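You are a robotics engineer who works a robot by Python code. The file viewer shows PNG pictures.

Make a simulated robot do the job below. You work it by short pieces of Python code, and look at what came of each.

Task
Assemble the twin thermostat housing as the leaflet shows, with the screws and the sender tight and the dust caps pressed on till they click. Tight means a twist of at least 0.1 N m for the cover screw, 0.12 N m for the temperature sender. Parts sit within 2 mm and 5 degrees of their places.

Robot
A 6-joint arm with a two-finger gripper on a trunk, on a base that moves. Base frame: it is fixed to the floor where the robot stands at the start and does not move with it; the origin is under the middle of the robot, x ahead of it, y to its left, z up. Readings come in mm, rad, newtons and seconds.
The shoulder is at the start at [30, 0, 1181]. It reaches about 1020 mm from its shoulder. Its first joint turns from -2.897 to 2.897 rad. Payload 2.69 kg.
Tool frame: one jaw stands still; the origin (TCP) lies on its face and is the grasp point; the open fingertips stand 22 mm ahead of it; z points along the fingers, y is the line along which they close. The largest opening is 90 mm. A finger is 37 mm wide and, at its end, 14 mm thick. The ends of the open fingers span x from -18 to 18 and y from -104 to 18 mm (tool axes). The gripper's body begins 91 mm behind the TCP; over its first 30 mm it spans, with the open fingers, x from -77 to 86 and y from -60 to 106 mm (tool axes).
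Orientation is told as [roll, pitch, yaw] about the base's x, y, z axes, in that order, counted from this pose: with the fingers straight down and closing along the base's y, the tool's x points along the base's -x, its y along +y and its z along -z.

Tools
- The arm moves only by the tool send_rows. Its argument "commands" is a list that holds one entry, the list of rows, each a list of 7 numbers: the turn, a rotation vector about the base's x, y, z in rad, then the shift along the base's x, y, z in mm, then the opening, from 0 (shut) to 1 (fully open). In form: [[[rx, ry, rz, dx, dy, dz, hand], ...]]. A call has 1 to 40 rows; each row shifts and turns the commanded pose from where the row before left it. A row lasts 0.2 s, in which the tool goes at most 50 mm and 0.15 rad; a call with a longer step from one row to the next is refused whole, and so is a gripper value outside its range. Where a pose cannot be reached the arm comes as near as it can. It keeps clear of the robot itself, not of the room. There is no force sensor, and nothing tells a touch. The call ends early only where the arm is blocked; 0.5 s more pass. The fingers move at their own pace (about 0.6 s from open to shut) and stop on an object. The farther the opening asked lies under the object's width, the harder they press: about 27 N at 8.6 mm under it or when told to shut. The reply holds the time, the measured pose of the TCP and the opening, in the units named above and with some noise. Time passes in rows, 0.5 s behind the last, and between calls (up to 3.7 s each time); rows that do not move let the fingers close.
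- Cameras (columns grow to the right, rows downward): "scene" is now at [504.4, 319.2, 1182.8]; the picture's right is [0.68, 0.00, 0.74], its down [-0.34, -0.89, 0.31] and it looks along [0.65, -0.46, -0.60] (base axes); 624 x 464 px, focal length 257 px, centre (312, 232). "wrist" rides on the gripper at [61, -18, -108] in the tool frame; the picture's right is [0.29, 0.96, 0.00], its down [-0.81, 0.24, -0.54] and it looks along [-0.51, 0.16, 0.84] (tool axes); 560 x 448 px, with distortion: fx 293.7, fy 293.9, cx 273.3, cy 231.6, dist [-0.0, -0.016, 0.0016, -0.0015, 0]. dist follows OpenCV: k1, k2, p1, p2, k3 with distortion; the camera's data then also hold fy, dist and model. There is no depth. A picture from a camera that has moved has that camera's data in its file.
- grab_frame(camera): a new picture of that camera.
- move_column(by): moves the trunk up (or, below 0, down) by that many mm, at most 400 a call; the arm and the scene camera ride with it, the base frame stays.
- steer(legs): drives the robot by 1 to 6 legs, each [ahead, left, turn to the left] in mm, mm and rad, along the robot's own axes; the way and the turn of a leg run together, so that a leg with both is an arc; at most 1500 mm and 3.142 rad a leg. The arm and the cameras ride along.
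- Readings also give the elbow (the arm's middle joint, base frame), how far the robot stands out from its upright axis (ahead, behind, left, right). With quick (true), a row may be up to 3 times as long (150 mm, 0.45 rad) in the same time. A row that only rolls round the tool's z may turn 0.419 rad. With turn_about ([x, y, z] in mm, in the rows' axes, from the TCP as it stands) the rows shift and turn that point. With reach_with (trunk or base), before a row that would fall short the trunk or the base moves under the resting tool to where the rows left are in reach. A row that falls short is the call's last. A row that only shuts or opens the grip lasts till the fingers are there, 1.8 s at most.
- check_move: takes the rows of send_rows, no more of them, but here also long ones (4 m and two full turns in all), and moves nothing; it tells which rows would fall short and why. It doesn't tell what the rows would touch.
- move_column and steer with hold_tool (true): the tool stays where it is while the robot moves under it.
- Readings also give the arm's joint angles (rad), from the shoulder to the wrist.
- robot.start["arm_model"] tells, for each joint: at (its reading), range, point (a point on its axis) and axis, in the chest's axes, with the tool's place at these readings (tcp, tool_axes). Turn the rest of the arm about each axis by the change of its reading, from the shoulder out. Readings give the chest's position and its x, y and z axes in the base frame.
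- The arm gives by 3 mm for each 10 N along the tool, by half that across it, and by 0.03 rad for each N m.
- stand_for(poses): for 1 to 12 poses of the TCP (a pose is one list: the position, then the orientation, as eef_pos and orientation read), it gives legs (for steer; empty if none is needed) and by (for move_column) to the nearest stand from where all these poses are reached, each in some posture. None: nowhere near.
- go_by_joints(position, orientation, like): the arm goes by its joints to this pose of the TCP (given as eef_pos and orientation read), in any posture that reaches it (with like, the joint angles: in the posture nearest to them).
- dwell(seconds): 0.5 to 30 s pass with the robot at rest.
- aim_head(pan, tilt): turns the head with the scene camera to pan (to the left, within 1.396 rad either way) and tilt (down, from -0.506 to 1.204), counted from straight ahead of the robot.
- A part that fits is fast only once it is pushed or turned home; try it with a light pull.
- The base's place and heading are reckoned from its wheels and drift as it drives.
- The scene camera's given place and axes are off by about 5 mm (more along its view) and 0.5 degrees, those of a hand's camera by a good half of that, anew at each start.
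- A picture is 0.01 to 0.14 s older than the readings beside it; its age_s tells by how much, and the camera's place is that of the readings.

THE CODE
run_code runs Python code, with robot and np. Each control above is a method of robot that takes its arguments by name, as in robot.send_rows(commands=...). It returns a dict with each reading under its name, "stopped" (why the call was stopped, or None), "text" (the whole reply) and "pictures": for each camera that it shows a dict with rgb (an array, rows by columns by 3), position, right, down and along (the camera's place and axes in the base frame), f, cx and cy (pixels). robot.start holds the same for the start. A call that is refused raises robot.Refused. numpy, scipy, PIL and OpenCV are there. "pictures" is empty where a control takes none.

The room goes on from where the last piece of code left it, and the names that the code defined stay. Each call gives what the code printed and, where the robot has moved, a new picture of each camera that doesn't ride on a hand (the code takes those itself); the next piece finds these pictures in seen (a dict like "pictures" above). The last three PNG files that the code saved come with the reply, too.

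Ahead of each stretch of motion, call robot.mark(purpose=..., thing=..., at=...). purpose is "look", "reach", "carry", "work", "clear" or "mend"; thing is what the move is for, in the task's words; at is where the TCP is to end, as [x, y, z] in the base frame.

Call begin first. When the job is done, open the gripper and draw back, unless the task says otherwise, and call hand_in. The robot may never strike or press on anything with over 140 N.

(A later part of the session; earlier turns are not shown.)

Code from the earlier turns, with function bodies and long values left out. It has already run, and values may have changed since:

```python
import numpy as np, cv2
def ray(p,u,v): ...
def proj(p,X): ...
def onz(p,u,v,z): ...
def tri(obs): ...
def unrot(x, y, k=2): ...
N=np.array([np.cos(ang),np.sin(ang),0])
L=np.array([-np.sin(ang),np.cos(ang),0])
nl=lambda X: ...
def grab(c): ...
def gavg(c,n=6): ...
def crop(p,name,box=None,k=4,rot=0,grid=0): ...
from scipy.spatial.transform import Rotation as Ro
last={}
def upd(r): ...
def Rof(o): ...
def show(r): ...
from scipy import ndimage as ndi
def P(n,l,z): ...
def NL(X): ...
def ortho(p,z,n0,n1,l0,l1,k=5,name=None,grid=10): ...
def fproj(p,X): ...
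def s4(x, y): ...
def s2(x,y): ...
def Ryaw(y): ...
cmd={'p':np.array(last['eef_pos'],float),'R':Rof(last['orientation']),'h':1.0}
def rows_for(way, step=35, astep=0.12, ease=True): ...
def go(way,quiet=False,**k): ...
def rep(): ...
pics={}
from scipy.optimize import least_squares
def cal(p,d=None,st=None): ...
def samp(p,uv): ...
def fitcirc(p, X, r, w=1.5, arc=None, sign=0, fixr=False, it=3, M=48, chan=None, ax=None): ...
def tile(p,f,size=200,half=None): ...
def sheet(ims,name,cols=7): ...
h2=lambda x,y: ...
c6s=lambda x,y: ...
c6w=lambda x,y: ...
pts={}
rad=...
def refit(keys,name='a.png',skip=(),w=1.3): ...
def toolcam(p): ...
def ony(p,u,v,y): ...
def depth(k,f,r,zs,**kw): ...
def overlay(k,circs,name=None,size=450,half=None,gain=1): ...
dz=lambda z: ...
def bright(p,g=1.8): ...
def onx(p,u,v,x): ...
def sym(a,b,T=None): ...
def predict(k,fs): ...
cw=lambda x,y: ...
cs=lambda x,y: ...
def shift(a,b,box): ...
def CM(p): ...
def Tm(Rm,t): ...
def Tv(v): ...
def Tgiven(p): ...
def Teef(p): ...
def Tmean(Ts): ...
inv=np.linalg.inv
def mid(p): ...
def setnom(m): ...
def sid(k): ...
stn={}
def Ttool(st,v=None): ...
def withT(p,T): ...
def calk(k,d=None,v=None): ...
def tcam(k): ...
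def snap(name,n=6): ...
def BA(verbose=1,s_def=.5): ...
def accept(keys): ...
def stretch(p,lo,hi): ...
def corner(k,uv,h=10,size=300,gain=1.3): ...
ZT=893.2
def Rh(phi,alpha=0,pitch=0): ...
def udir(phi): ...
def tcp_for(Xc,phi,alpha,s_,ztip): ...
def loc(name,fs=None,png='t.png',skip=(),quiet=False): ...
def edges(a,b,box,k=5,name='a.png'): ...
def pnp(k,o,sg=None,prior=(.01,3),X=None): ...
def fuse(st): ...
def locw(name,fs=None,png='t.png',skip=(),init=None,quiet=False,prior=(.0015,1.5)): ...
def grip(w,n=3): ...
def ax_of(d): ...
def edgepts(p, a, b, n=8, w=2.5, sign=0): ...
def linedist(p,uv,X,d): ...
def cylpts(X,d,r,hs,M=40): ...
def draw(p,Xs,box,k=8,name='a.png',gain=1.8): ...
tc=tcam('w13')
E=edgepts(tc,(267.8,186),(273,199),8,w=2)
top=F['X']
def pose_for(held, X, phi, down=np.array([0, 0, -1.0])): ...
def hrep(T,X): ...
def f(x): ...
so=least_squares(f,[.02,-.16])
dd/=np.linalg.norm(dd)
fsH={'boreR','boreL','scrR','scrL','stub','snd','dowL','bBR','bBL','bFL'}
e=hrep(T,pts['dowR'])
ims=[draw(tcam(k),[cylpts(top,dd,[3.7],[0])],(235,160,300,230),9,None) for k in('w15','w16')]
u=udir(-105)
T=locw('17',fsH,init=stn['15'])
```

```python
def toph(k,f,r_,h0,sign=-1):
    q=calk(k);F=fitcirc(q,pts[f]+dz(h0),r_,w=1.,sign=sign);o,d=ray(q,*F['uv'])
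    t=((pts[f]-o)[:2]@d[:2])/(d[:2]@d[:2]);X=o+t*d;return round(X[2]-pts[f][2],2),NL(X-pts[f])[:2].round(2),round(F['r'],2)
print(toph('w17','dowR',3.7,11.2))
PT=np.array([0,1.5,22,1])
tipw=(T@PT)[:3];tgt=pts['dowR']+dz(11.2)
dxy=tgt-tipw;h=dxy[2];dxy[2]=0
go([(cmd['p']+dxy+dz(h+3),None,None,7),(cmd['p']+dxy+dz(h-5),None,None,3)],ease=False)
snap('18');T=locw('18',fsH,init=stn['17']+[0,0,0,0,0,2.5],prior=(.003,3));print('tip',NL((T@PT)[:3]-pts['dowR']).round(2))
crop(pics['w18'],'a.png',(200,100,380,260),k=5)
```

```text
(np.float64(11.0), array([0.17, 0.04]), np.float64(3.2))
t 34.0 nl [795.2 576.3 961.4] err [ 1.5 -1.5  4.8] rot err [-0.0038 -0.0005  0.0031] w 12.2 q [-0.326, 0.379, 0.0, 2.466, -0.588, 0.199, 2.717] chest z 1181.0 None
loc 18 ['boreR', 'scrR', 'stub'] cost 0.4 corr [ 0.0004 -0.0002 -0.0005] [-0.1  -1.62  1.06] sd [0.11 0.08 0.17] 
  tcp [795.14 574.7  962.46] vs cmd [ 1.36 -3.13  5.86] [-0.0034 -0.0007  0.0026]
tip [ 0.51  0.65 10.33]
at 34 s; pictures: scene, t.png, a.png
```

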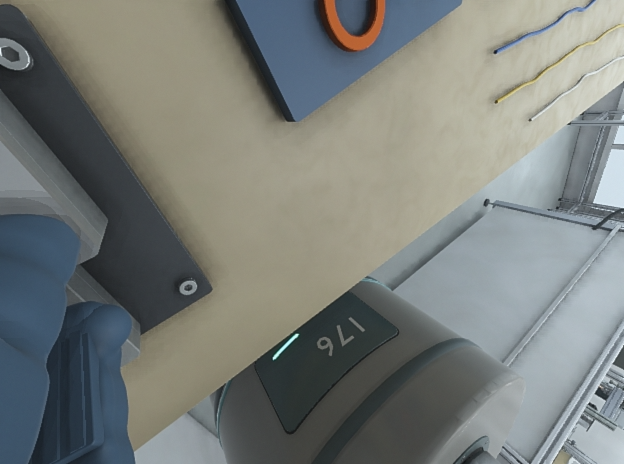

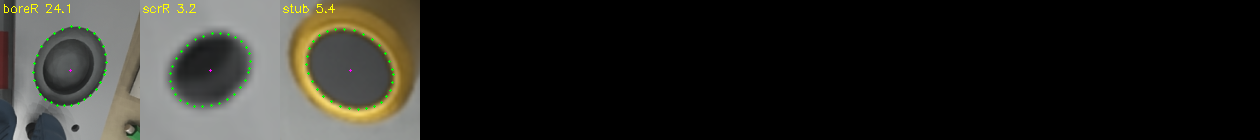

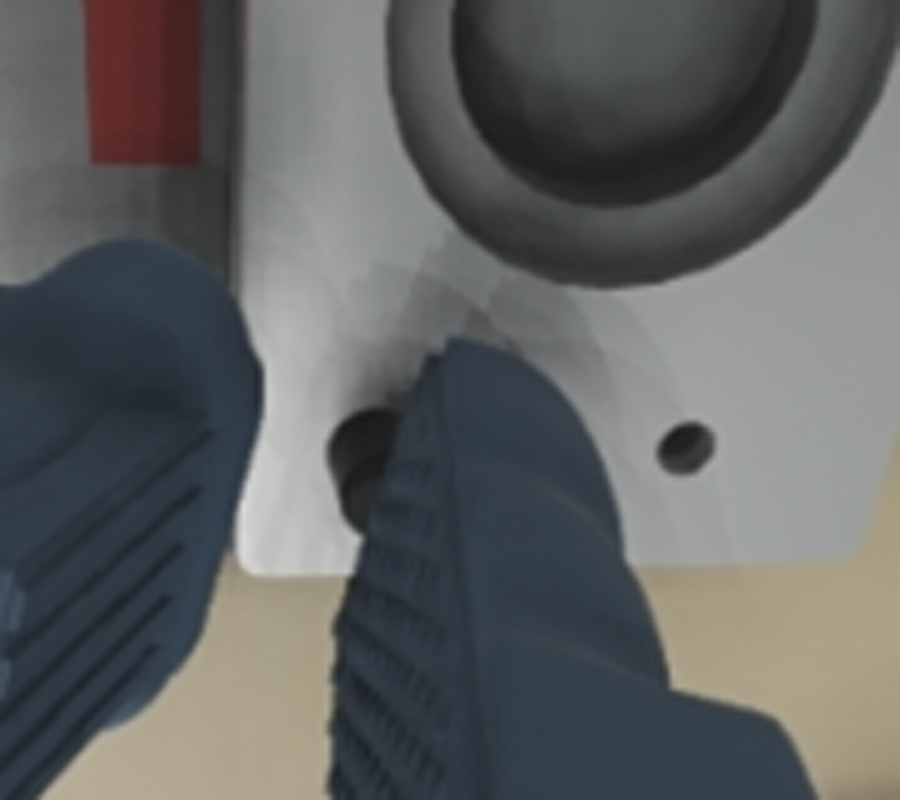

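```python
robot.mark(purpose='reach',thing='dowel pin',at=list(pts['d2']+dz(7)))
go([(cmd['p']+dz(22)+8*N,None,None,11)],ease=False)
snap('19');T=locw('19',fsH,init=stn['17']);print(toph('w19','dowR',3.7,11))
im=overlay('w19',[(pts['dowR']+dz(h),r_) for h,r_ in[(11,3.7),(0,5)]],size=500,half=35,gain=1.8);sheet([im],'a.png',1)
r=upd(robot.move_column(by=-140,hold_tool=True));rep();print(r['text'])
```

```text
t 35.1 nl [800.8 576.2 979. ] err [-1.  -1.7  0.4] rot err [-0.0025  0.0034  0.003 ] w 12.2 q [-0.319, 0.335, 0.0, 2.445, -0.442, 0.257, 2.56] chest z 1180.9 None
loc 19 ['boreR', 'scrR', 'stub'] cost 1.7 corr [ 0.0001 -0.0001 -0.0006] [ 1.46 -1.97  0.45] sd [0.09 0.09 0.17] 
  tcp [802.23 574.19 979.45] vs cmd [ 0.45 -3.64  0.84] [-0.0024  0.0033  0.0024]
(np.float64(10.85), array([-0.19, -0.04]), np.float64(3.43))
t 37.8 nl [802.2 575.6 980.8] err [ 0.4 -2.2  2.2] rot err [-0.0027  0.0012  0.0031] w 12.2 q [-0.319, 0.01, 0.0, 2.325, -0.171, 0.684, 2.265] chest z 1040.2 None
time: 37.8
eef_pos: [942.5, 294.2, 980.8]
orientation: [0.166, -0.023, -2.151]
width: 12.2
joint angles: [-0.319, 0.01, 0.0, 2.325, -0.171, 0.684, 2.265]
elbow: [614.5, 323.9, 1447.3]
trunk travel left (down, up): [-110.0, 430.0]
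robot x, y, heading: [542.5, 331.1, -0.333]
stands out: [483.0, 270.0, 270.0, 270.0]
chest position: [544.2, 334.1, 1040.2]
chest axes: [[0.9461, -0.3239, -0.0016], [0.3239, 0.9461, -0.0004], [0.0016, -0.0002, 1.0]]
head pan, tilt: [-0.548, 0.599]
at 38 s; pictures: scene, t.png, a.png
```

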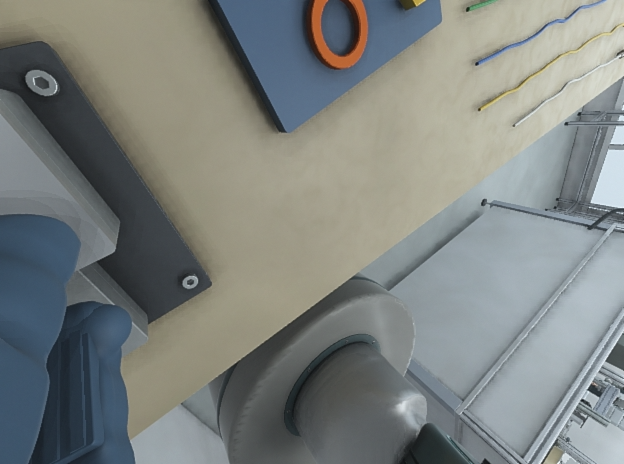

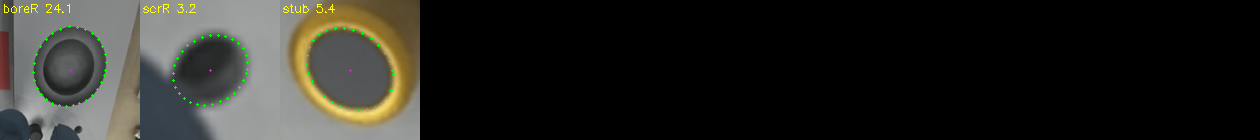

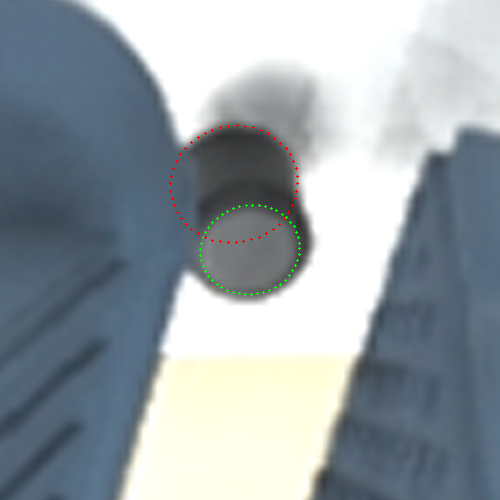

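```python
cmd['p']=np.array(last['eef_pos'])-P(0,-1.5,.5)*0-(np.array(last['eef_pos'])-cmd['p'])
phi,al=-140,12.5
acr=lambda phi:np.cross([0,0,1.],udir(phi))*-1
print(NL(udir(phi)),NL(acr(phi)))
pg=tcp_for(pts['d2'],phi,al,9.1,ZT+.3)+6*acr(phi)
robot.mark(purpose='reach',thing='dowel pin',at=list(pg))
err=P(.7,-2.5,1.5)
go([(pg+dz(55)+P(-15,35,0),Rh(phi,al),None),(pg+dz(21)-udir(phi)*1.5-err,None,None,20)])
fsT={'ring1','ring2','red','yel','s1','s2','tB','tR','cvdL','cvdR','cvsL','bBR','bFR','dowR_'}-{'dowR_'}
snap('20');T=locw('20',fsT|{'scrR','boreR'});crop(pics['w20'],'a.png',k=2)
```

```text
[-0.64278761  0.76604444  0.        ] [ 0.76604444  0.64278761 -0.        ]
t 41.0 nl [892.9 388.4 935.3] err [ 0.6 -2.2  0.8] rot err [-0.     -0.0022  0.0033] w 12.2 q [0.129, 0.265, 0.0, 2.152, -0.265, 0.572, 2.513] chest z 1040.5 None
loc 20 ['red', 'ring2', 'tR', 'yel'] cost 1.4 corr [0.0001 0.     0.0003] [ 0.53 -1.85 -1.31] sd [0.14 0.28 0.37] 
  tcp [893.4  386.54 933.99] vs cmd [ 1.11 -4.02 -0.49] [ 0.     -0.0021  0.0036]
at 41 s; pictures: scene, t.png, a.png
```

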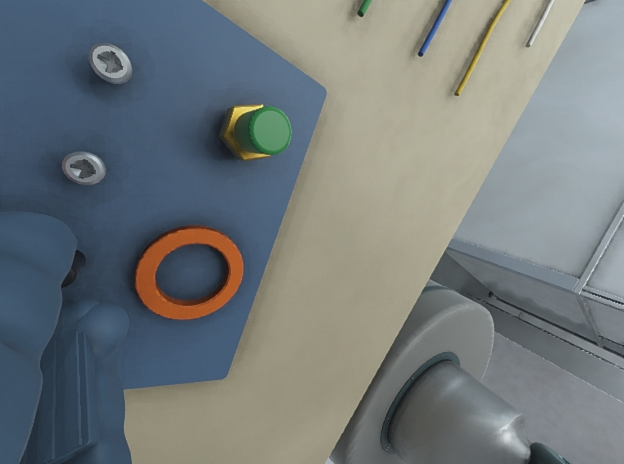

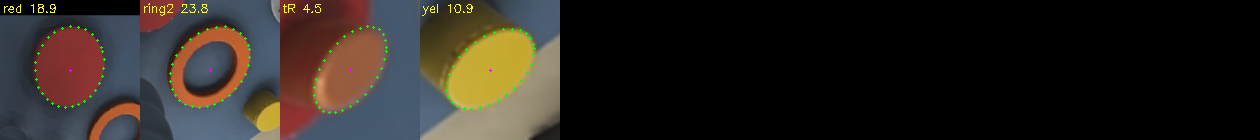

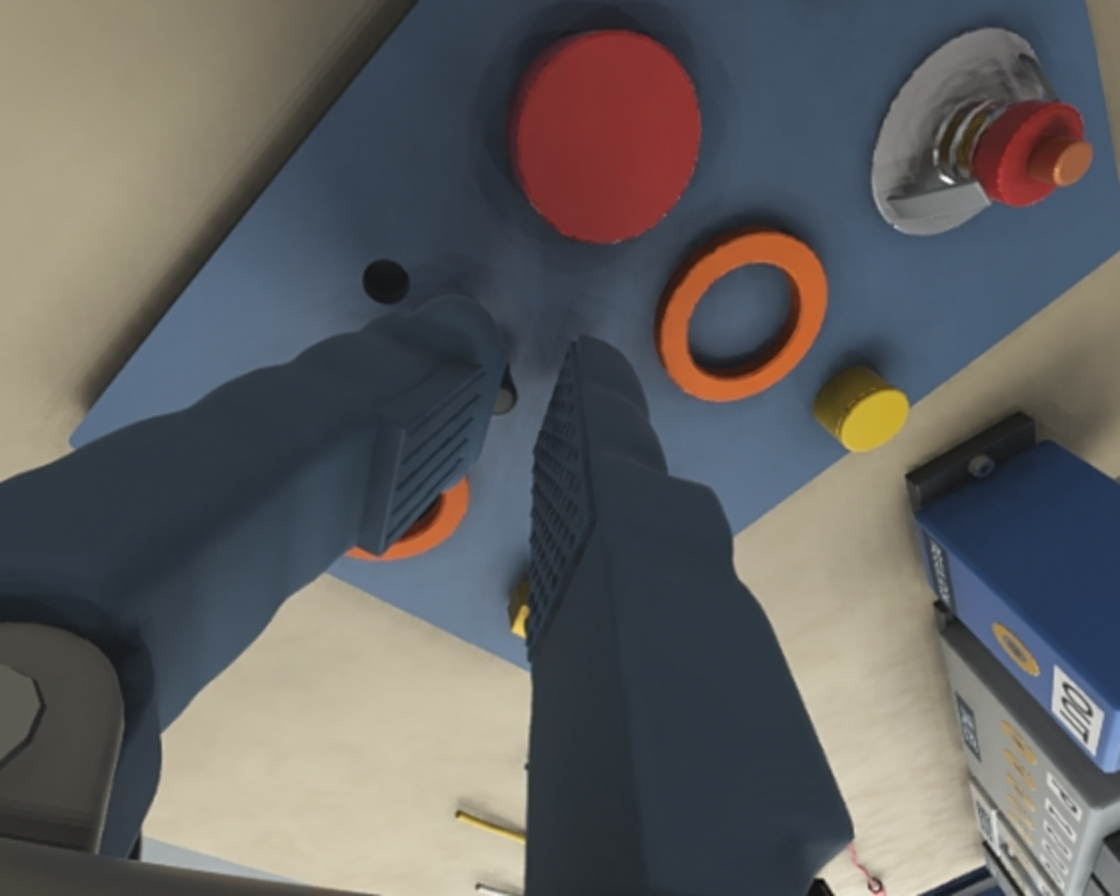

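```python
print(toph('w20','d1',5.4,-15,sign=1))
err=T[:3,3]-cmd['p']
go([(pg+dz(4)-udir(phi)*1.0-err,None,None)],step=9)
snap('21');T=locw('21',fsT,init=stn['20'])
print(toph('w21','d1',5.4,-15,sign=1))
print('dowel in tool',(inv(T)@[*pts['d2'],1])[:3].round(2),'tip z',(T@[0,0,22,1])[2].round(2),'tcp-target',NL(T[:3,3]-pg).round(2))
sheet([overlay('w21',[(pts['d2'],3.6),(pts['d2']-dz(15),5)],size=700,half=70,gain=1.8)],'a.png',1)
```

```text
(np.float64(-15.84), array([ 0.15, -0.14]), np.float64(5.31))
t 41.8 nl [892.6 390.9 919.3] err [ 1.  -1.5 -0.2] rot err [-0.     -0.0022  0.0053] w 12.2 q [0.126, 0.291, 0.0, 2.166, -0.284, 0.536, 2.538] chest z 1040.4 None
loc 21 ['red', 'ring1', 'ring2', 'yel'] cost 2.0 corr [-0.0003 -0.0006 -0.0003] [ 0.48 -2.71  0.  ] sd [0.12 0.16 0.22] 
  tcp [893.04 388.21 919.3 ] vs cmd [ 1.49 -4.25 -0.16] [-0.0004 -0.0027  0.005 ]
(np.float64(-15.59), array([ 0.16, -0.14]), np.float64(5.37))
dowel in tool [-6.14 -8.08  9.61] tip z 897.83 tcp-target [ 1.02 -1.    4.32]
at 42 s; pictures: scene, t.png, a.png
```

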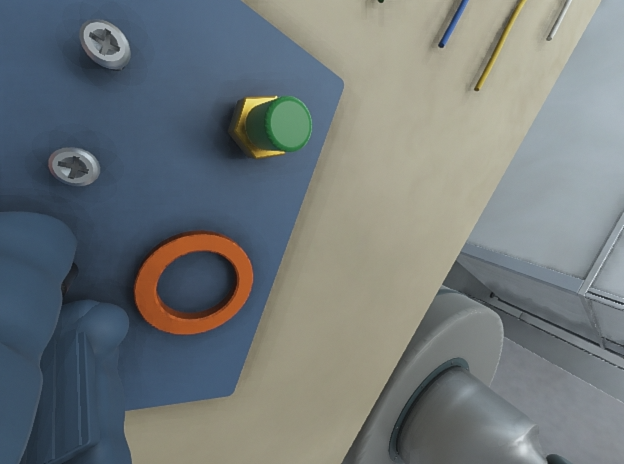

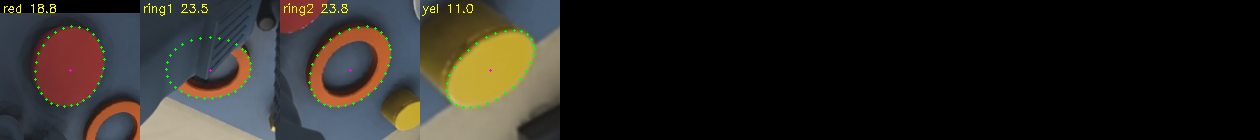

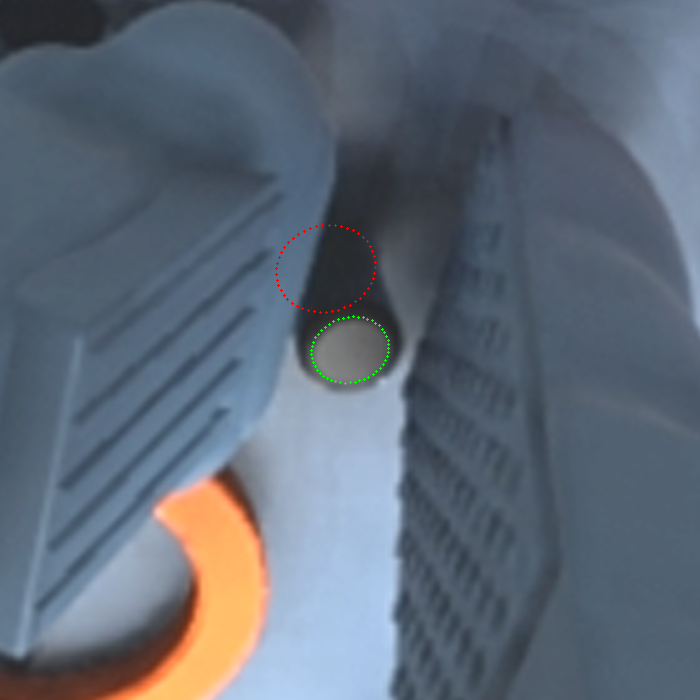

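```python
ZT=892.6;pts['d1'][2]=pts['d2'][2]=908.6
go([(cmd['p']-dz(4.6)+udir(phi)*1.3,None,None)],step=3)
grip(3.5,1)
snap('22');T22=locw('22',fsT-{'ring1'},init=stn['21'])
top0=(inv(T22)@[*pts['d2'],1])[:3];print('dowel in tool',top0.round(2),'tip z',(T22@[0,0,22,1])[2].round(2))
robot.mark(purpose='carry',thing='dowel pin',at=list(pts['dowL']+dz(22)))
go([(cmd['p']+dz(8),None,None,4),(cmd['p']+dz(45),None,None,21)],ease=False)
snap('23',12)
d0=T22[:3,:3].T@[0,0,-1.];tc=tcam('w23')
F=fitcirc(tc,top0,3.7,w=1.2,sign=-1,ax=ax_of(d0));top=F['X'];print(top,F['r'],F['rms'])
print('hole centre in tool',(inv(T22)@[*(pts['d2']-dz(16)),1])[:3],'axis there',top+16*d0)
draw(tc,[cylpts(top,d0,[3.7,4.9,4.9],[0,1.2,20.8])],(235,170,295,240),13);
```

```text
t 42.5 nl [891.1 391.2 916.6] err [ 0.4 -2.3  1.7] rot err [-0.     -0.0022  0.0033] w 12.2 q [0.124, 0.295, 0.0, 2.175, -0.29, 0.525, 2.546] chest z 1040.5 None
t 43.3 nl [890.9 391.7 914.2] err [ 0.2 -1.7 -0.7] rot err [-0.     -0.0022  0.0033] w 8.3 q [0.122, 0.297, 0.0, 2.173, -0.291, 0.525, 2.548] chest z 1040.5 None
loc 22 ['red', 'ring2', 'yel'] cost 1.9 corr [-0.0002 -0.0001  0.0006] [ 1.26 -2.16  1.01] sd [0.13 0.4  0.5 ] 
  tcp [892.18 389.58 915.21] vs cmd [ 1.47 -3.87  0.34] [-0.0002 -0.0023  0.0038]
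dowel in tool [-6.36 -5.51  5.53] tip z 893.73
t 44.5 nl [889.8 391.8 960.9] err [-0.9 -1.6  1. ] rot err [ 0.0018 -0.0014  0.0033] w 8.3 q [0.124, 0.215, 0.0, 2.133, -0.241, 0.642, 2.489] chest z 1040.5 None
[-5.95622626 -5.54405855  5.52291283] 3.3957833118884375 0.0935241853161044
hole centre in tool [-6.3935353  -8.99256722 21.146011  ] axis there [-5.98895012 -9.02295609 21.14008931]
at 45 s; pictures: scene, t.png, a.png
```

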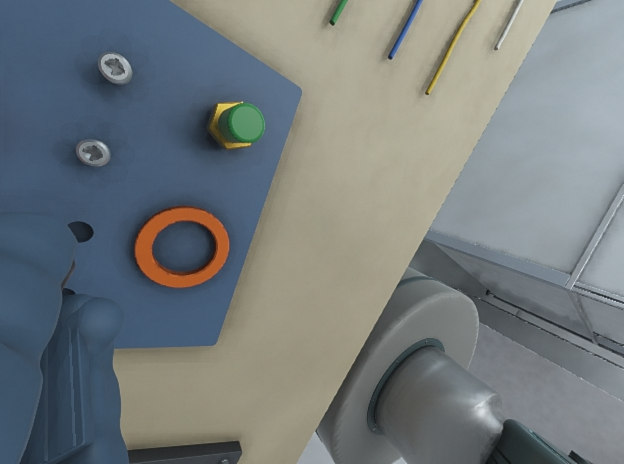

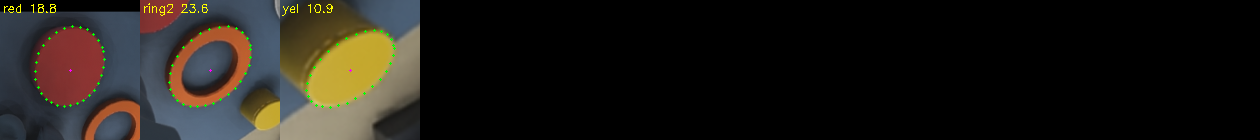

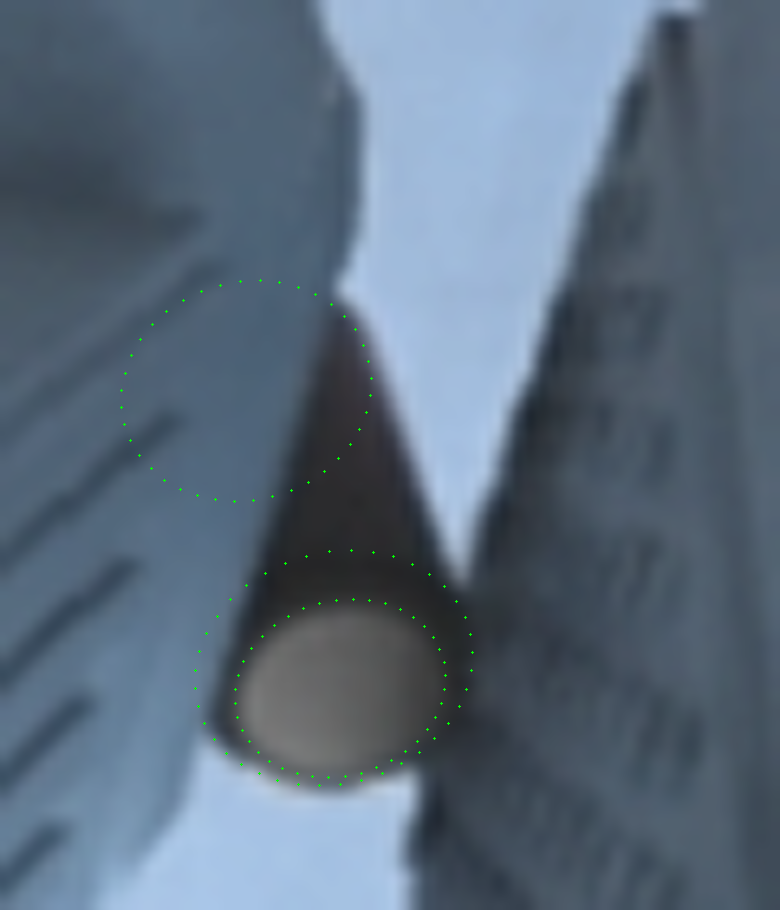

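```python
F=fitcirc(tc,top0,3.7,w=1.0,sign=-1,ax=ax_of(d0),fixr=True);top=F['X']
E=edgepts(tc,(263.6,197),(269.3,212),8,w=2)
def fitdir(tc,top,E,r_,dx0,dy0):
    def f(x):
        d=np.array([x[0],x[1],1]);d/=np.linalg.norm(d)
        return np.r_[[(linedist(tc,e,top,d)-r_)/.15 for e in E],(x[0]-dx0)/.02]
    so=least_squares(f,[dx0,dy0]);dd=np.array([*so.x,1]);dd/=np.linalg.norm(dd);print(top,dd,so.fun.round(1));return dd
dd=fitdir(tc,top,E,4.93,-.005,-.2);held={'X':top+22*dd,'d':dd}
phi=-10
pp,Rp=pose_for(held,pts['dowL']+dz(6),phi)
err=P(1,-2.5,.5)
Rm_=pose_for(held,pts['dowL'],-105)[1]
go([(P(855,480,985),Rm_,None),(pp-err+dz(14),Rp,None),(pp-err,None,None,14)],astep=.14)
snap('24');T=locw('24',fsH,init=[0,0,0,*P(.5,-1.5,0)],prior=(.0015,2.5));e=hrep(T,pts['dowL']);crop(pics['w24'],'a.png',k=2)
```

```text
[-6.3031823  -5.43032883  5.54752037] [-0.00484524 -0.19337793  0.98111238] [-0.4 -0.1 -0.2 -0.1  0.3  0.4  0.6  0.3  0. ]
t 49.4 nl [841.  723.4 966.7] err [-0.6 -1.3  2. ] rot err [-0.0007  0.0062  0.0009] w 8.3 q [-0.459, 0.239, 0.0, 2.073, 0.241, 0.737, 0.454] chest z 1040.3 None
loc 24 ['scrL'] cost 0.0 corr [ 0. -0. -0.] [0.46 0.24 0.16] sd [0.76 0.21 2.39] 
  tcp [841.49 723.61 966.86] vs cmd [-0.11 -1.08  2.13] [-0.0007  0.0062  0.0009]
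held point - target [-1.27  1.35  7.62] axis [-0.006 -0.003 -1.   ]
at 49 s; pictures: scene, t.png, a.png
```

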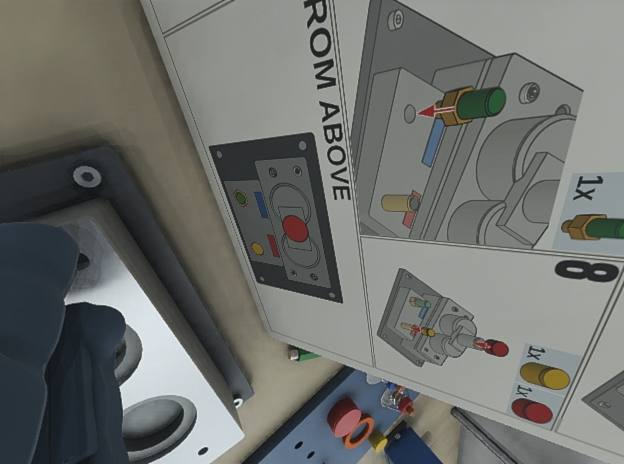

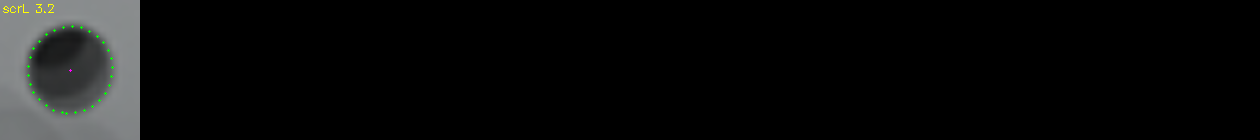

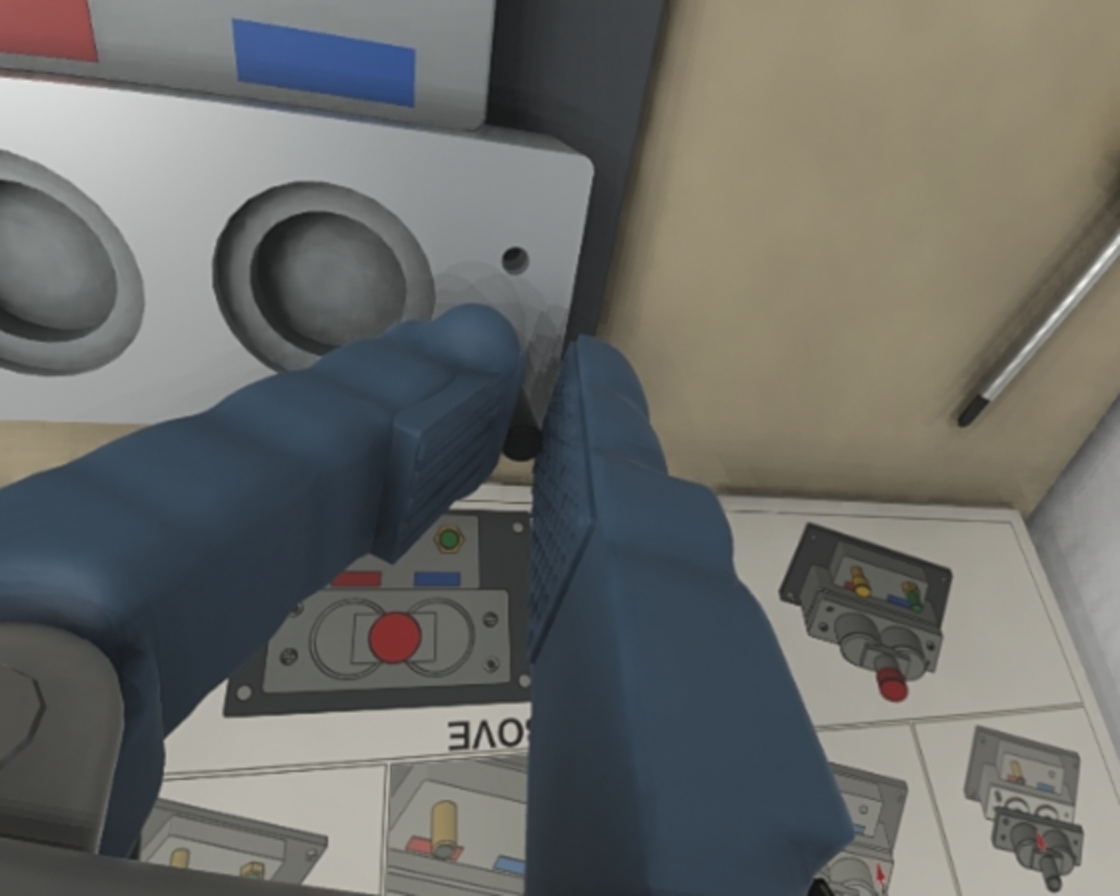

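```python
def circ3(X,r_,M,ax=None):
    e1,e2=(N,L) if ax is None else ax
    th=np.linspace(0,2*np.pi,M,endpoint=False);D=np.cos(th)[:,None]*e1+np.sin(th)[:,None]*e2
    return X+r_*D,D
def isfinger(c): # dark blue
    return (c[...,2]>1.28*c[...,0])&(c[...,2]<150)&(c[...,1]>1.12*c[...,0])
def findedges(q,Q,D,w,sign,mask=True,ming=4):
    uv=fproj(q,Q);t=fproj(q,Q+np.cross([0,0,1.],D)*.1)-uv if D.shape[1]==3 else None
    t/=np.linalg.norm(t,axis=1)[:,None];nn=np.stack([t[:,1],-t[:,0]],1);nn*=np.sign(((fproj(q,Q+D*.1)-uv)*nn).sum(1))[:,None]
    ts=np.linspace(-w,w,41);S=uv[:,None]+nn[:,None]*ts[None,:,None];c=samp(q,S)
    g=ndi.gaussian_filter1d(c,max(1,.5/(ts[1]-ts[0])),axis=1,order=1,mode='nearest')/(ts[1]-ts[0])
    m=np.linalg.norm(g,axis=2)/1.7 if sign==0 else sign*g.mean(2)
    j=np.clip(m.argmax(1),1,39);ii=np.arange(len(Q));a,b,cc=m[ii,j-1],m[ii,j],m[ii,j+1]
    off=np.clip(.5*(a-cc)/(a-2*b+cc-1e-9),-1,1);E=uv+nn*(ts[j]+off*(ts[1]-ts[0]))[:,None]
    H,Wd=q['rgb'].shape[:2];ok=(j>1)&(j<39)&(b>ming)&(uv[:,0]>4)&(uv[:,0]<Wd-5)&(uv[:,1]>4)&(uv[:,1]<H-5)&((Q-q['position'])@q['along']>20)
    if mask: ok&=~isfinger(samp(q,E[:,None]+nn[:,None]*np.array([-2.5,2.5])[None,:,None])).any(1)
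    return E,nn,ok
def loce(name,fs,init=None,prior=(.0015,2.5),png='t.png',mask=True,ws=(6,3,2)):
    k='w'+name
    if init is not None or name not in stn: stn[name]=np.zeros(6) if init is None else np.array(init,float)
    for w in ws:
        q=calk(k);Qs=[];Es=[];Ns=[];Ws=[];cnt={}
        for f in sorted(fs):
            M=int(np.clip(rad[f][0]*4,20,72));Q,D=circ3(pts[f],rad[f][0],M)
            E,nn,ok=findedges(q,Q,D,w,rad[f][1],mask)
            if ok.sum()<.25*M: continue
            Qs.append(Q[ok]);Es.append(E[ok]);Ns.append(nn[ok]);Ws.append(np.full(ok.sum(),1.));cnt[f]=int(ok.sum())
        Qa,Ea,Na=map(np.vstack,(Qs,Es,Ns))
        def res(v): return np.r_[((fproj(calk(k,None,v),Qa)-Ea)*Na).sum(1)/.4,v/np.r_[[prior[0]]*3,[prior[1]]*3]]
        so=least_squares(res,stn[name],loss='cauchy',f_scale=1. if w<4 else 2,x_scale=np.r_[[.001]*3,[.3]*3]);stn[name]=so.x
    T=Ttool(name);rr=np.abs(so.fun[:-6]*.4)
    print('loce',name,cnt,'med px %.2f inl %.2f'%(np.median(rr),(rr<.6).mean()),'corr',so.x[:3].round(4),NL(so.x[3:]).round(2),'\n  tcp',NL(T[:3,3]).round(2),'vs cmd',(NL(T[:3,3])-NL(cmd['p'])).round(2),Ro.from_matrix(T[:3,:3]@cmd['R'].T).as_rotvec().round(4))
    if png: draw(calk(k),[Qa,Ea[rr>.6]],(0,0,560,448),2,png,1.1)
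    return T
T=loce('24',fsH,init=stn['24']);e=hrep(T,pts['dowL'])
```

```text
loce 24 {'boreL': 50, 'boreR': 36, 'scrL': 20} med px 0.11 inl 0.98 corr [ 0.0001  0.0006 -0.001 ] [0.35 0.13 0.61] 
  tcp [841.38 723.5  967.31] vs cmd [-0.22 -1.18  2.58] [-0.0006  0.0069 -0.0002]
held point - target [-1.4   1.24  8.06] axis [-0.006 -0.003 -1.   ]
at 49 s; pictures: t.png
```

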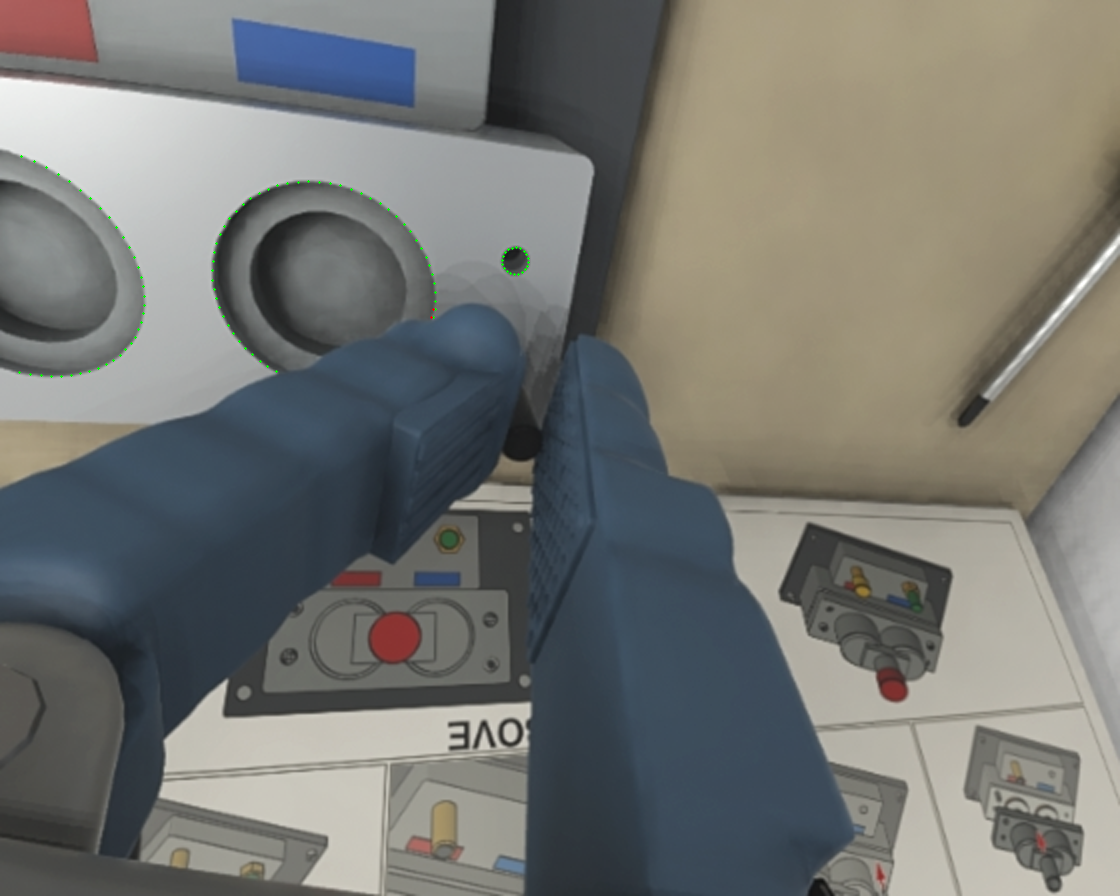

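```python
go([(cmd['p']-e+dz(1.5),None,None)],step=3.5,ease=False)
snap('25');T=loce('25',fsH,init=stn['24'],png=None);e=hrep(T,pts['dowL'])
if np.linalg.norm(e[:2])<.7:
    go([(cmd['p']-e-dz(5.3),None,None)],step=2,ease=False)
    snap('26');T=loce('26',fsH,init=stn['25'],png=None);e=hrep(T,pts['dowL'])
    print('tip z above top',(T@[0,0,22,1])[2]-pts['dowL'][2])
    ims=[draw(tcam(k),[cylpts(top,dd,[3.7],[0])],(235,170,300,240),9,None) for k in('w25','w26')];sheet(ims,'a.png',2)
```

```text
t 50.1 nl [843.4 720.9 958.8] err [ 0.4 -2.5  0.6] rot err [-0.0007  0.0062  0.0009] w 8.3 q [-0.454, 0.253, 0.0, 2.077, 0.246, 0.719, 0.442] chest z 1040.2 None
loce 25 {'boreL': 48, 'boreR': 34, 'scrL': 20} med px 0.14 inl 0.99 corr [ 0.0002  0.0007 -0.0007] [0.4  1.2  0.74] 
  tcp [843.82 722.1  959.54] vs cmd [ 0.83 -1.35  1.36] [-0.0006  0.0069  0.0002]
held point - target [ 1.05 -0.16  0.29] axis [-0.006 -0.003 -1.   ]
at 50 s; pictures: scene
```

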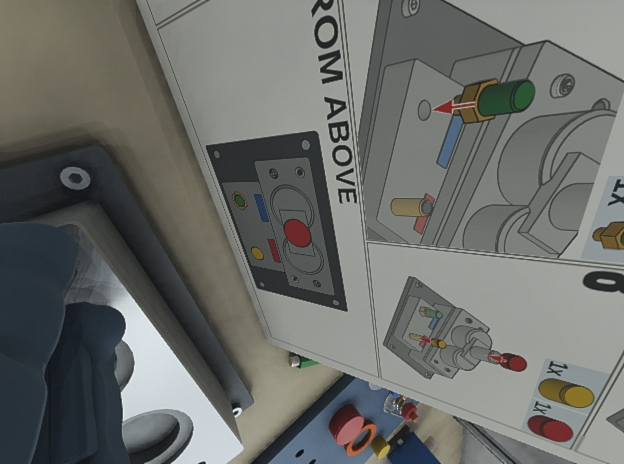

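```python
exy=e*[1,1,0]
go([(cmd['p']-exy,None,None),(cmd['p']-exy-dz(5.4),None,None)],step=1.8,ease=False)
snap('26');T=loce('26',fsH,init=stn['25'],png=None);e=hrep(T,pts['dowL'])
print('tip z above top',(T@[0,0,22,1])[2]-pts['dowL'][2])
ims=[draw(tcam(k),[cylpts(top,dd,[3.7],[0])],(235,170,300,240),9,None) for k in('w25','w26')];sheet(ims,'a.png',2)
```

```text
t 51.1 nl [842.4 721.6 953.8] err [ 0.4 -2.   1. ] rot err [-0.0011  0.0076  0.0009] w 8.3 q [-0.456, 0.262, 0.0, 2.086, 0.25, 0.705, 0.436] chest z 1040.2 None
loce 26 {'boreL': 45, 'boreR': 32, 'scrL': 20} med px 0.15 inl 1.00 corr [ 0.0001  0.0009 -0.0005] [ 0.42  0.75 -0.1 ] 
  tcp [842.77 722.35 953.7 ] vs cmd [ 0.82 -1.26  0.92] [-0.001   0.0085  0.0004]
held point - target [-0.04  0.06 -5.55] axis [-0.008 -0.004 -1.   ]
tip z above top 1.3861923499079012
at 51 s; pictures: scene, a.png
```

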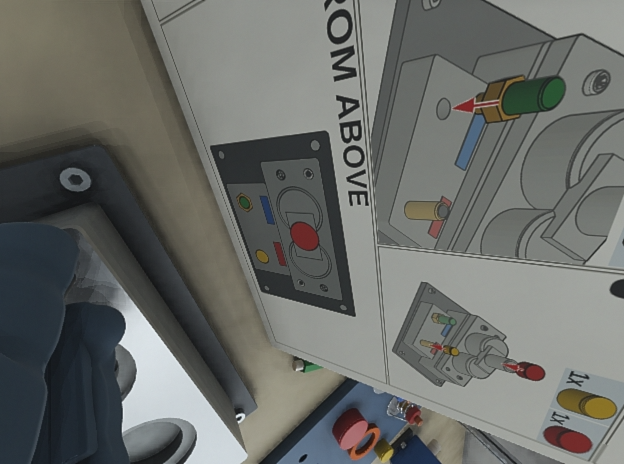

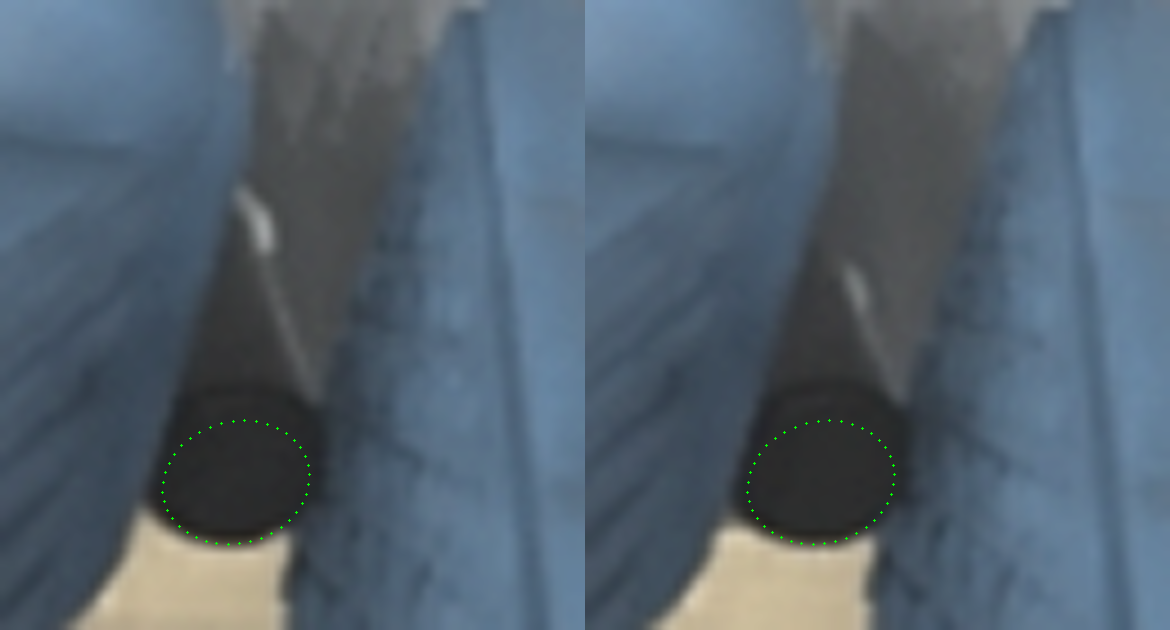

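```python
robot.mark(purpose='work',thing='dowel pin',at=list(pts['dowL']+dz(32)))
grip(13,1);u=udir(phi)
PT=np.array([-3,1.5,22,1]);tipw=(T@PT)[:3];dxy=pts['dowL']+dz(11)-tipw;h=dxy[2];dxy[2]=0;p0=cmd['p'].copy()
go([(p0-u*1.0+dz(3),None,None,4),(p0-u*1.0+dz(19),None,None,9),(p0+dxy+dz(19),None,None,9),(p0+dxy+dz(h+3),None,None,7),(p0+dxy+dz(h-5),None,None,3)],ease=False)
snap('27');T=loce('27',fsH,init=stn['25'],png=None);print('tip',NL((T@PT)[:3]-pts['dowL']).round(2))
crop(pics['w27'],'a.png',(200,100,380,260),k=5)
```

```text
t 51.8 nl [843.  721.4 953.9] err [ 1.  -2.2  1.1] rot err [0.0001 0.0035 0.0009] w 13.2 q [-0.454, 0.26, 0.0, 2.086, 0.251, 0.702, 0.435] chest z 1040.3 None
t 53.9 nl [844.  710.5 962.1] err [ 0.5 -2.6  5. ] rot err [ 0.0013 -0.0005 -0.0011] w 13.2 q [-0.431, 0.243, 0.0, 2.087, 0.25, 0.719, 0.415] chest z 1040.4 None
loce 27 {'boreL': 45, 'boreR': 44, 'dowL': 11, 'scrL': 20} med px 0.14 inl 0.94 corr [0.     0.0003 0.001 ] [0.78 0.95 0.33] 
  tcp [844.82 711.42 962.43] vs cmd [ 1.28 -1.7   5.28] [ 0.0013 -0.0002 -0.0002]
tip [ 0.62 -0.33 10.41]
at 54 s; pictures: scene, a.png
```

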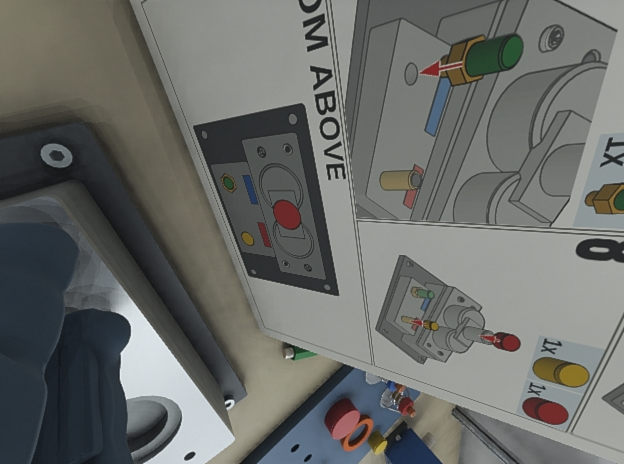

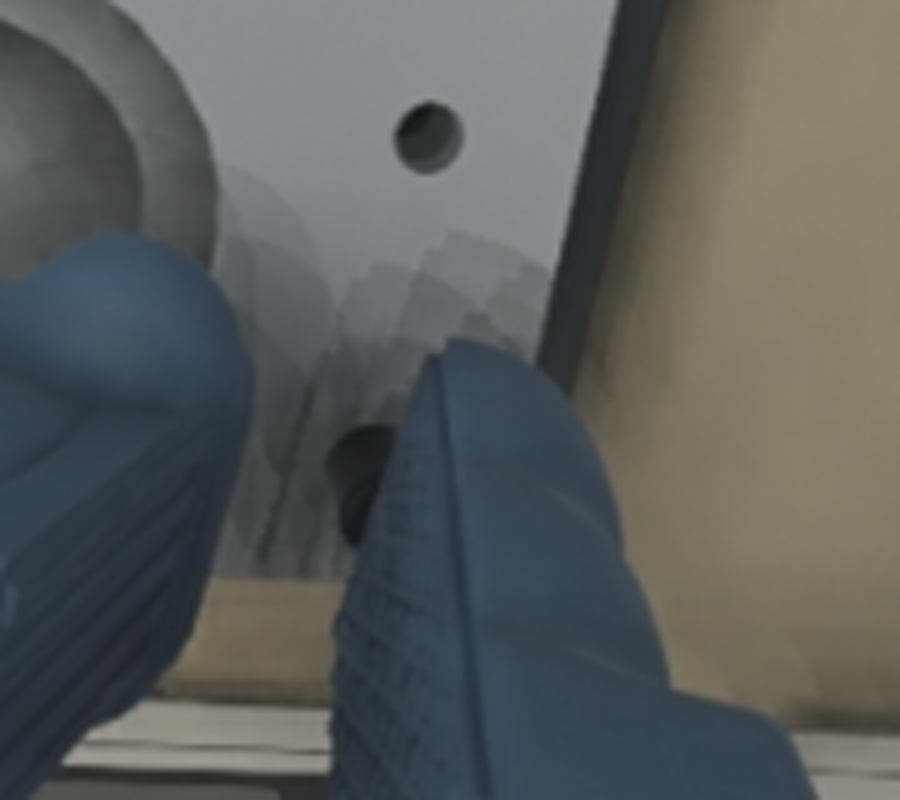

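```python
for f in('dowR','dowL'): pts[f+'t']=pts[f]+dz(11);rad[f+'t']=(3.6,-1)
fsH={'boreR','boreL','scrR','scrL','stub','snd','bBR','bBL','bFL','bFR'}
pts['h1']=np.r_[pts['d1'][:2],ZT];pts['h2']=np.r_[pts['d2'][:2],ZT];rad['h1']=rad['h2']=(5.33,1)
phi,al=-90,6.5
pg=tcp_for(pts['ring1'],phi,al,26.3,ZT+2.5)
robot.mark(purpose='reach',thing='sealing ring',at=list(pg))
err=P(1,-2.5,.5)
go([(cmd['p']+dz(26)-10*L,None,None,14),(P(850,520,990),Rh(-65,7),57/90),(pg+dz(40)+15*L,Rh(phi,al),None),(pg+dz(16)-err,None,None,15)],astep=.14)
fsT={'ring1','ring2','red','yel','s1','s2','h1','h2','bBR','bFR'}
snap('28');T=loce('28',{'ring1','h1','h2','red','ring2'},init=[0,0,0,*P(.5,-1.5,0)],mask=False)
```

```text
t 58.0 nl [863.2 377.7 933.4] err [ 1.4 -3.1  0.9] rot err [-0.0005  0.0017  0.0016] w 57.2 q [0.257, 0.234, 0.0, 2.185, 0.052, 0.613, 1.262] chest z 1041.3 None
loce 28 {'h1': 21, 'h2': 15, 'red': 72, 'ring1': 72, 'ring2': 63} med px 0.23 inl 0.84 corr [ 0.0021  0.     -0.0006] [ 0.8  -0.3   0.07] 
  tcp [864.02 377.43 933.47] vs cmd [ 2.18 -3.38  1.01] [0.0016 0.0017 0.001 ]
at 58 s; pictures: scene, t.png
```

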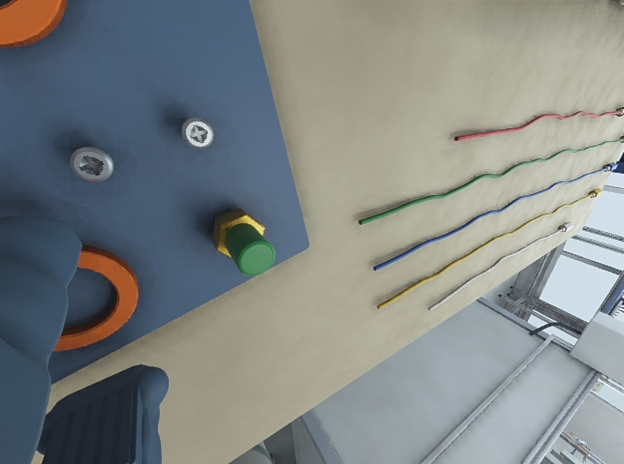

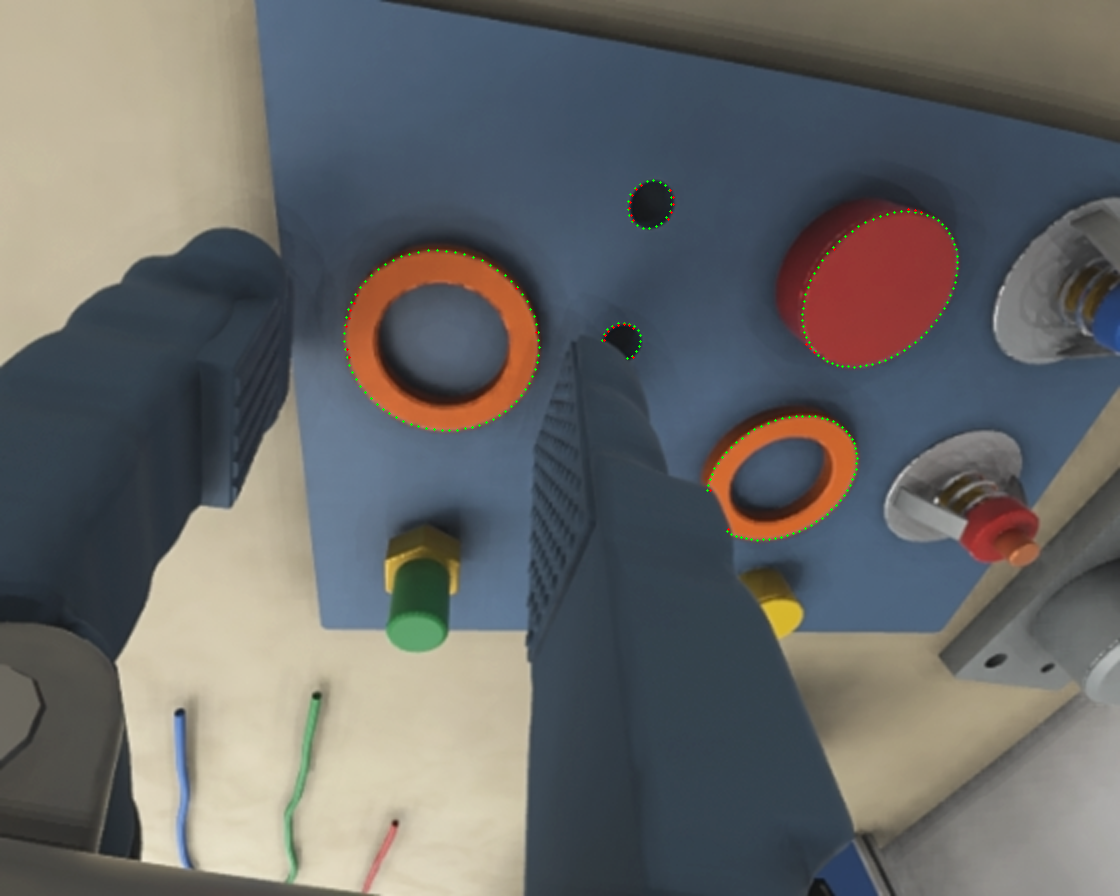

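```python
q=calk('w28');ch=[1,-.3,-.7]
F=fitcirc(q,pts['ring1'],16,w=1.5,sign=1,chan=ch);print('inner',F['r'],NL(F['X']-pts['ring1']).round(2))
F=fitcirc(q,pts['ring1'],23.7,w=1,sign=-1,chan=ch,arc=(150,330));print('outer',F['r'],NL(F['X']-pts['ring1']).round(2))
PIV=np.array([-48.8,-85.6])
def mov(w):
    a=np.arcsin((-(w+2.6+(w-18.4)*.02)-PIV[0])/100.5);da=a-np.arcsin((-21-PIV[0])/100.5)
    rot=lambda p:PIV+np.array([[np.cos(da),np.sin(da)],[-np.sin(da),np.cos(da)]])@(np.array(p)-PIV)
    return rot([-21,11]),rot([-31.8,-29.7]),rot([-31.9,5.1])
G,Eb,Cc=mov(57.2);print(G,Eb,Cc)
draw(tcam('w28'),[np.array([[x,*G] for x in np.linspace(-13.5,13.5,9)]),np.array([[x,*Eb] for x in np.linspace(-13.5,13.5,9)])],(60,100,200,270),5,'a.png')
err=T[:3,3]-cmd['p']
go([(pg-err,None,None)],step=6)
snap('29');T=loce('29',{'ring1','red','ring2'},init=stn['28'],mask=False,png=None)
print('ring in tool',(inv(T)@[*pts['ring1'],1])[:3].round(2),'tip h',((T@[0,0,22,1])[2]-ZT).round(2))
```

```text
inner 16.232096040054415 [-0.02  0.18  0.  ]
outer 23.590061326453224 [ 0.03 -0.11  0.  ]
[-60.58432055  14.22750017] [-54.77770326 -27.47877269] [-68.3484056    4.56628992]
t 59.3 nl [861.2 380.4 917.7] err [ 0.5 -1.3  1.8] rot err [-0.0005  0.0017  0.0016] w 57.2 q [0.253, 0.264, 0.0, 2.204, 0.056, 0.564, 1.26] chest z 1041.3 None
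loce 29 {'red': 72, 'ring1': 72, 'ring2': 69} med px 0.17 inl 0.90 corr [ 0.0024  0.0004 -0.0014] [ 2.1  -1.17 -0.95] 
  tcp [863.27 379.25 916.75] vs cmd [ 2.6  -2.43  0.81] [0.002  0.0021 0.0002]
ring in tool [ -0.96 -25.95  14.06] tip h 2.29
at 59 s; pictures: scene, a.png
```

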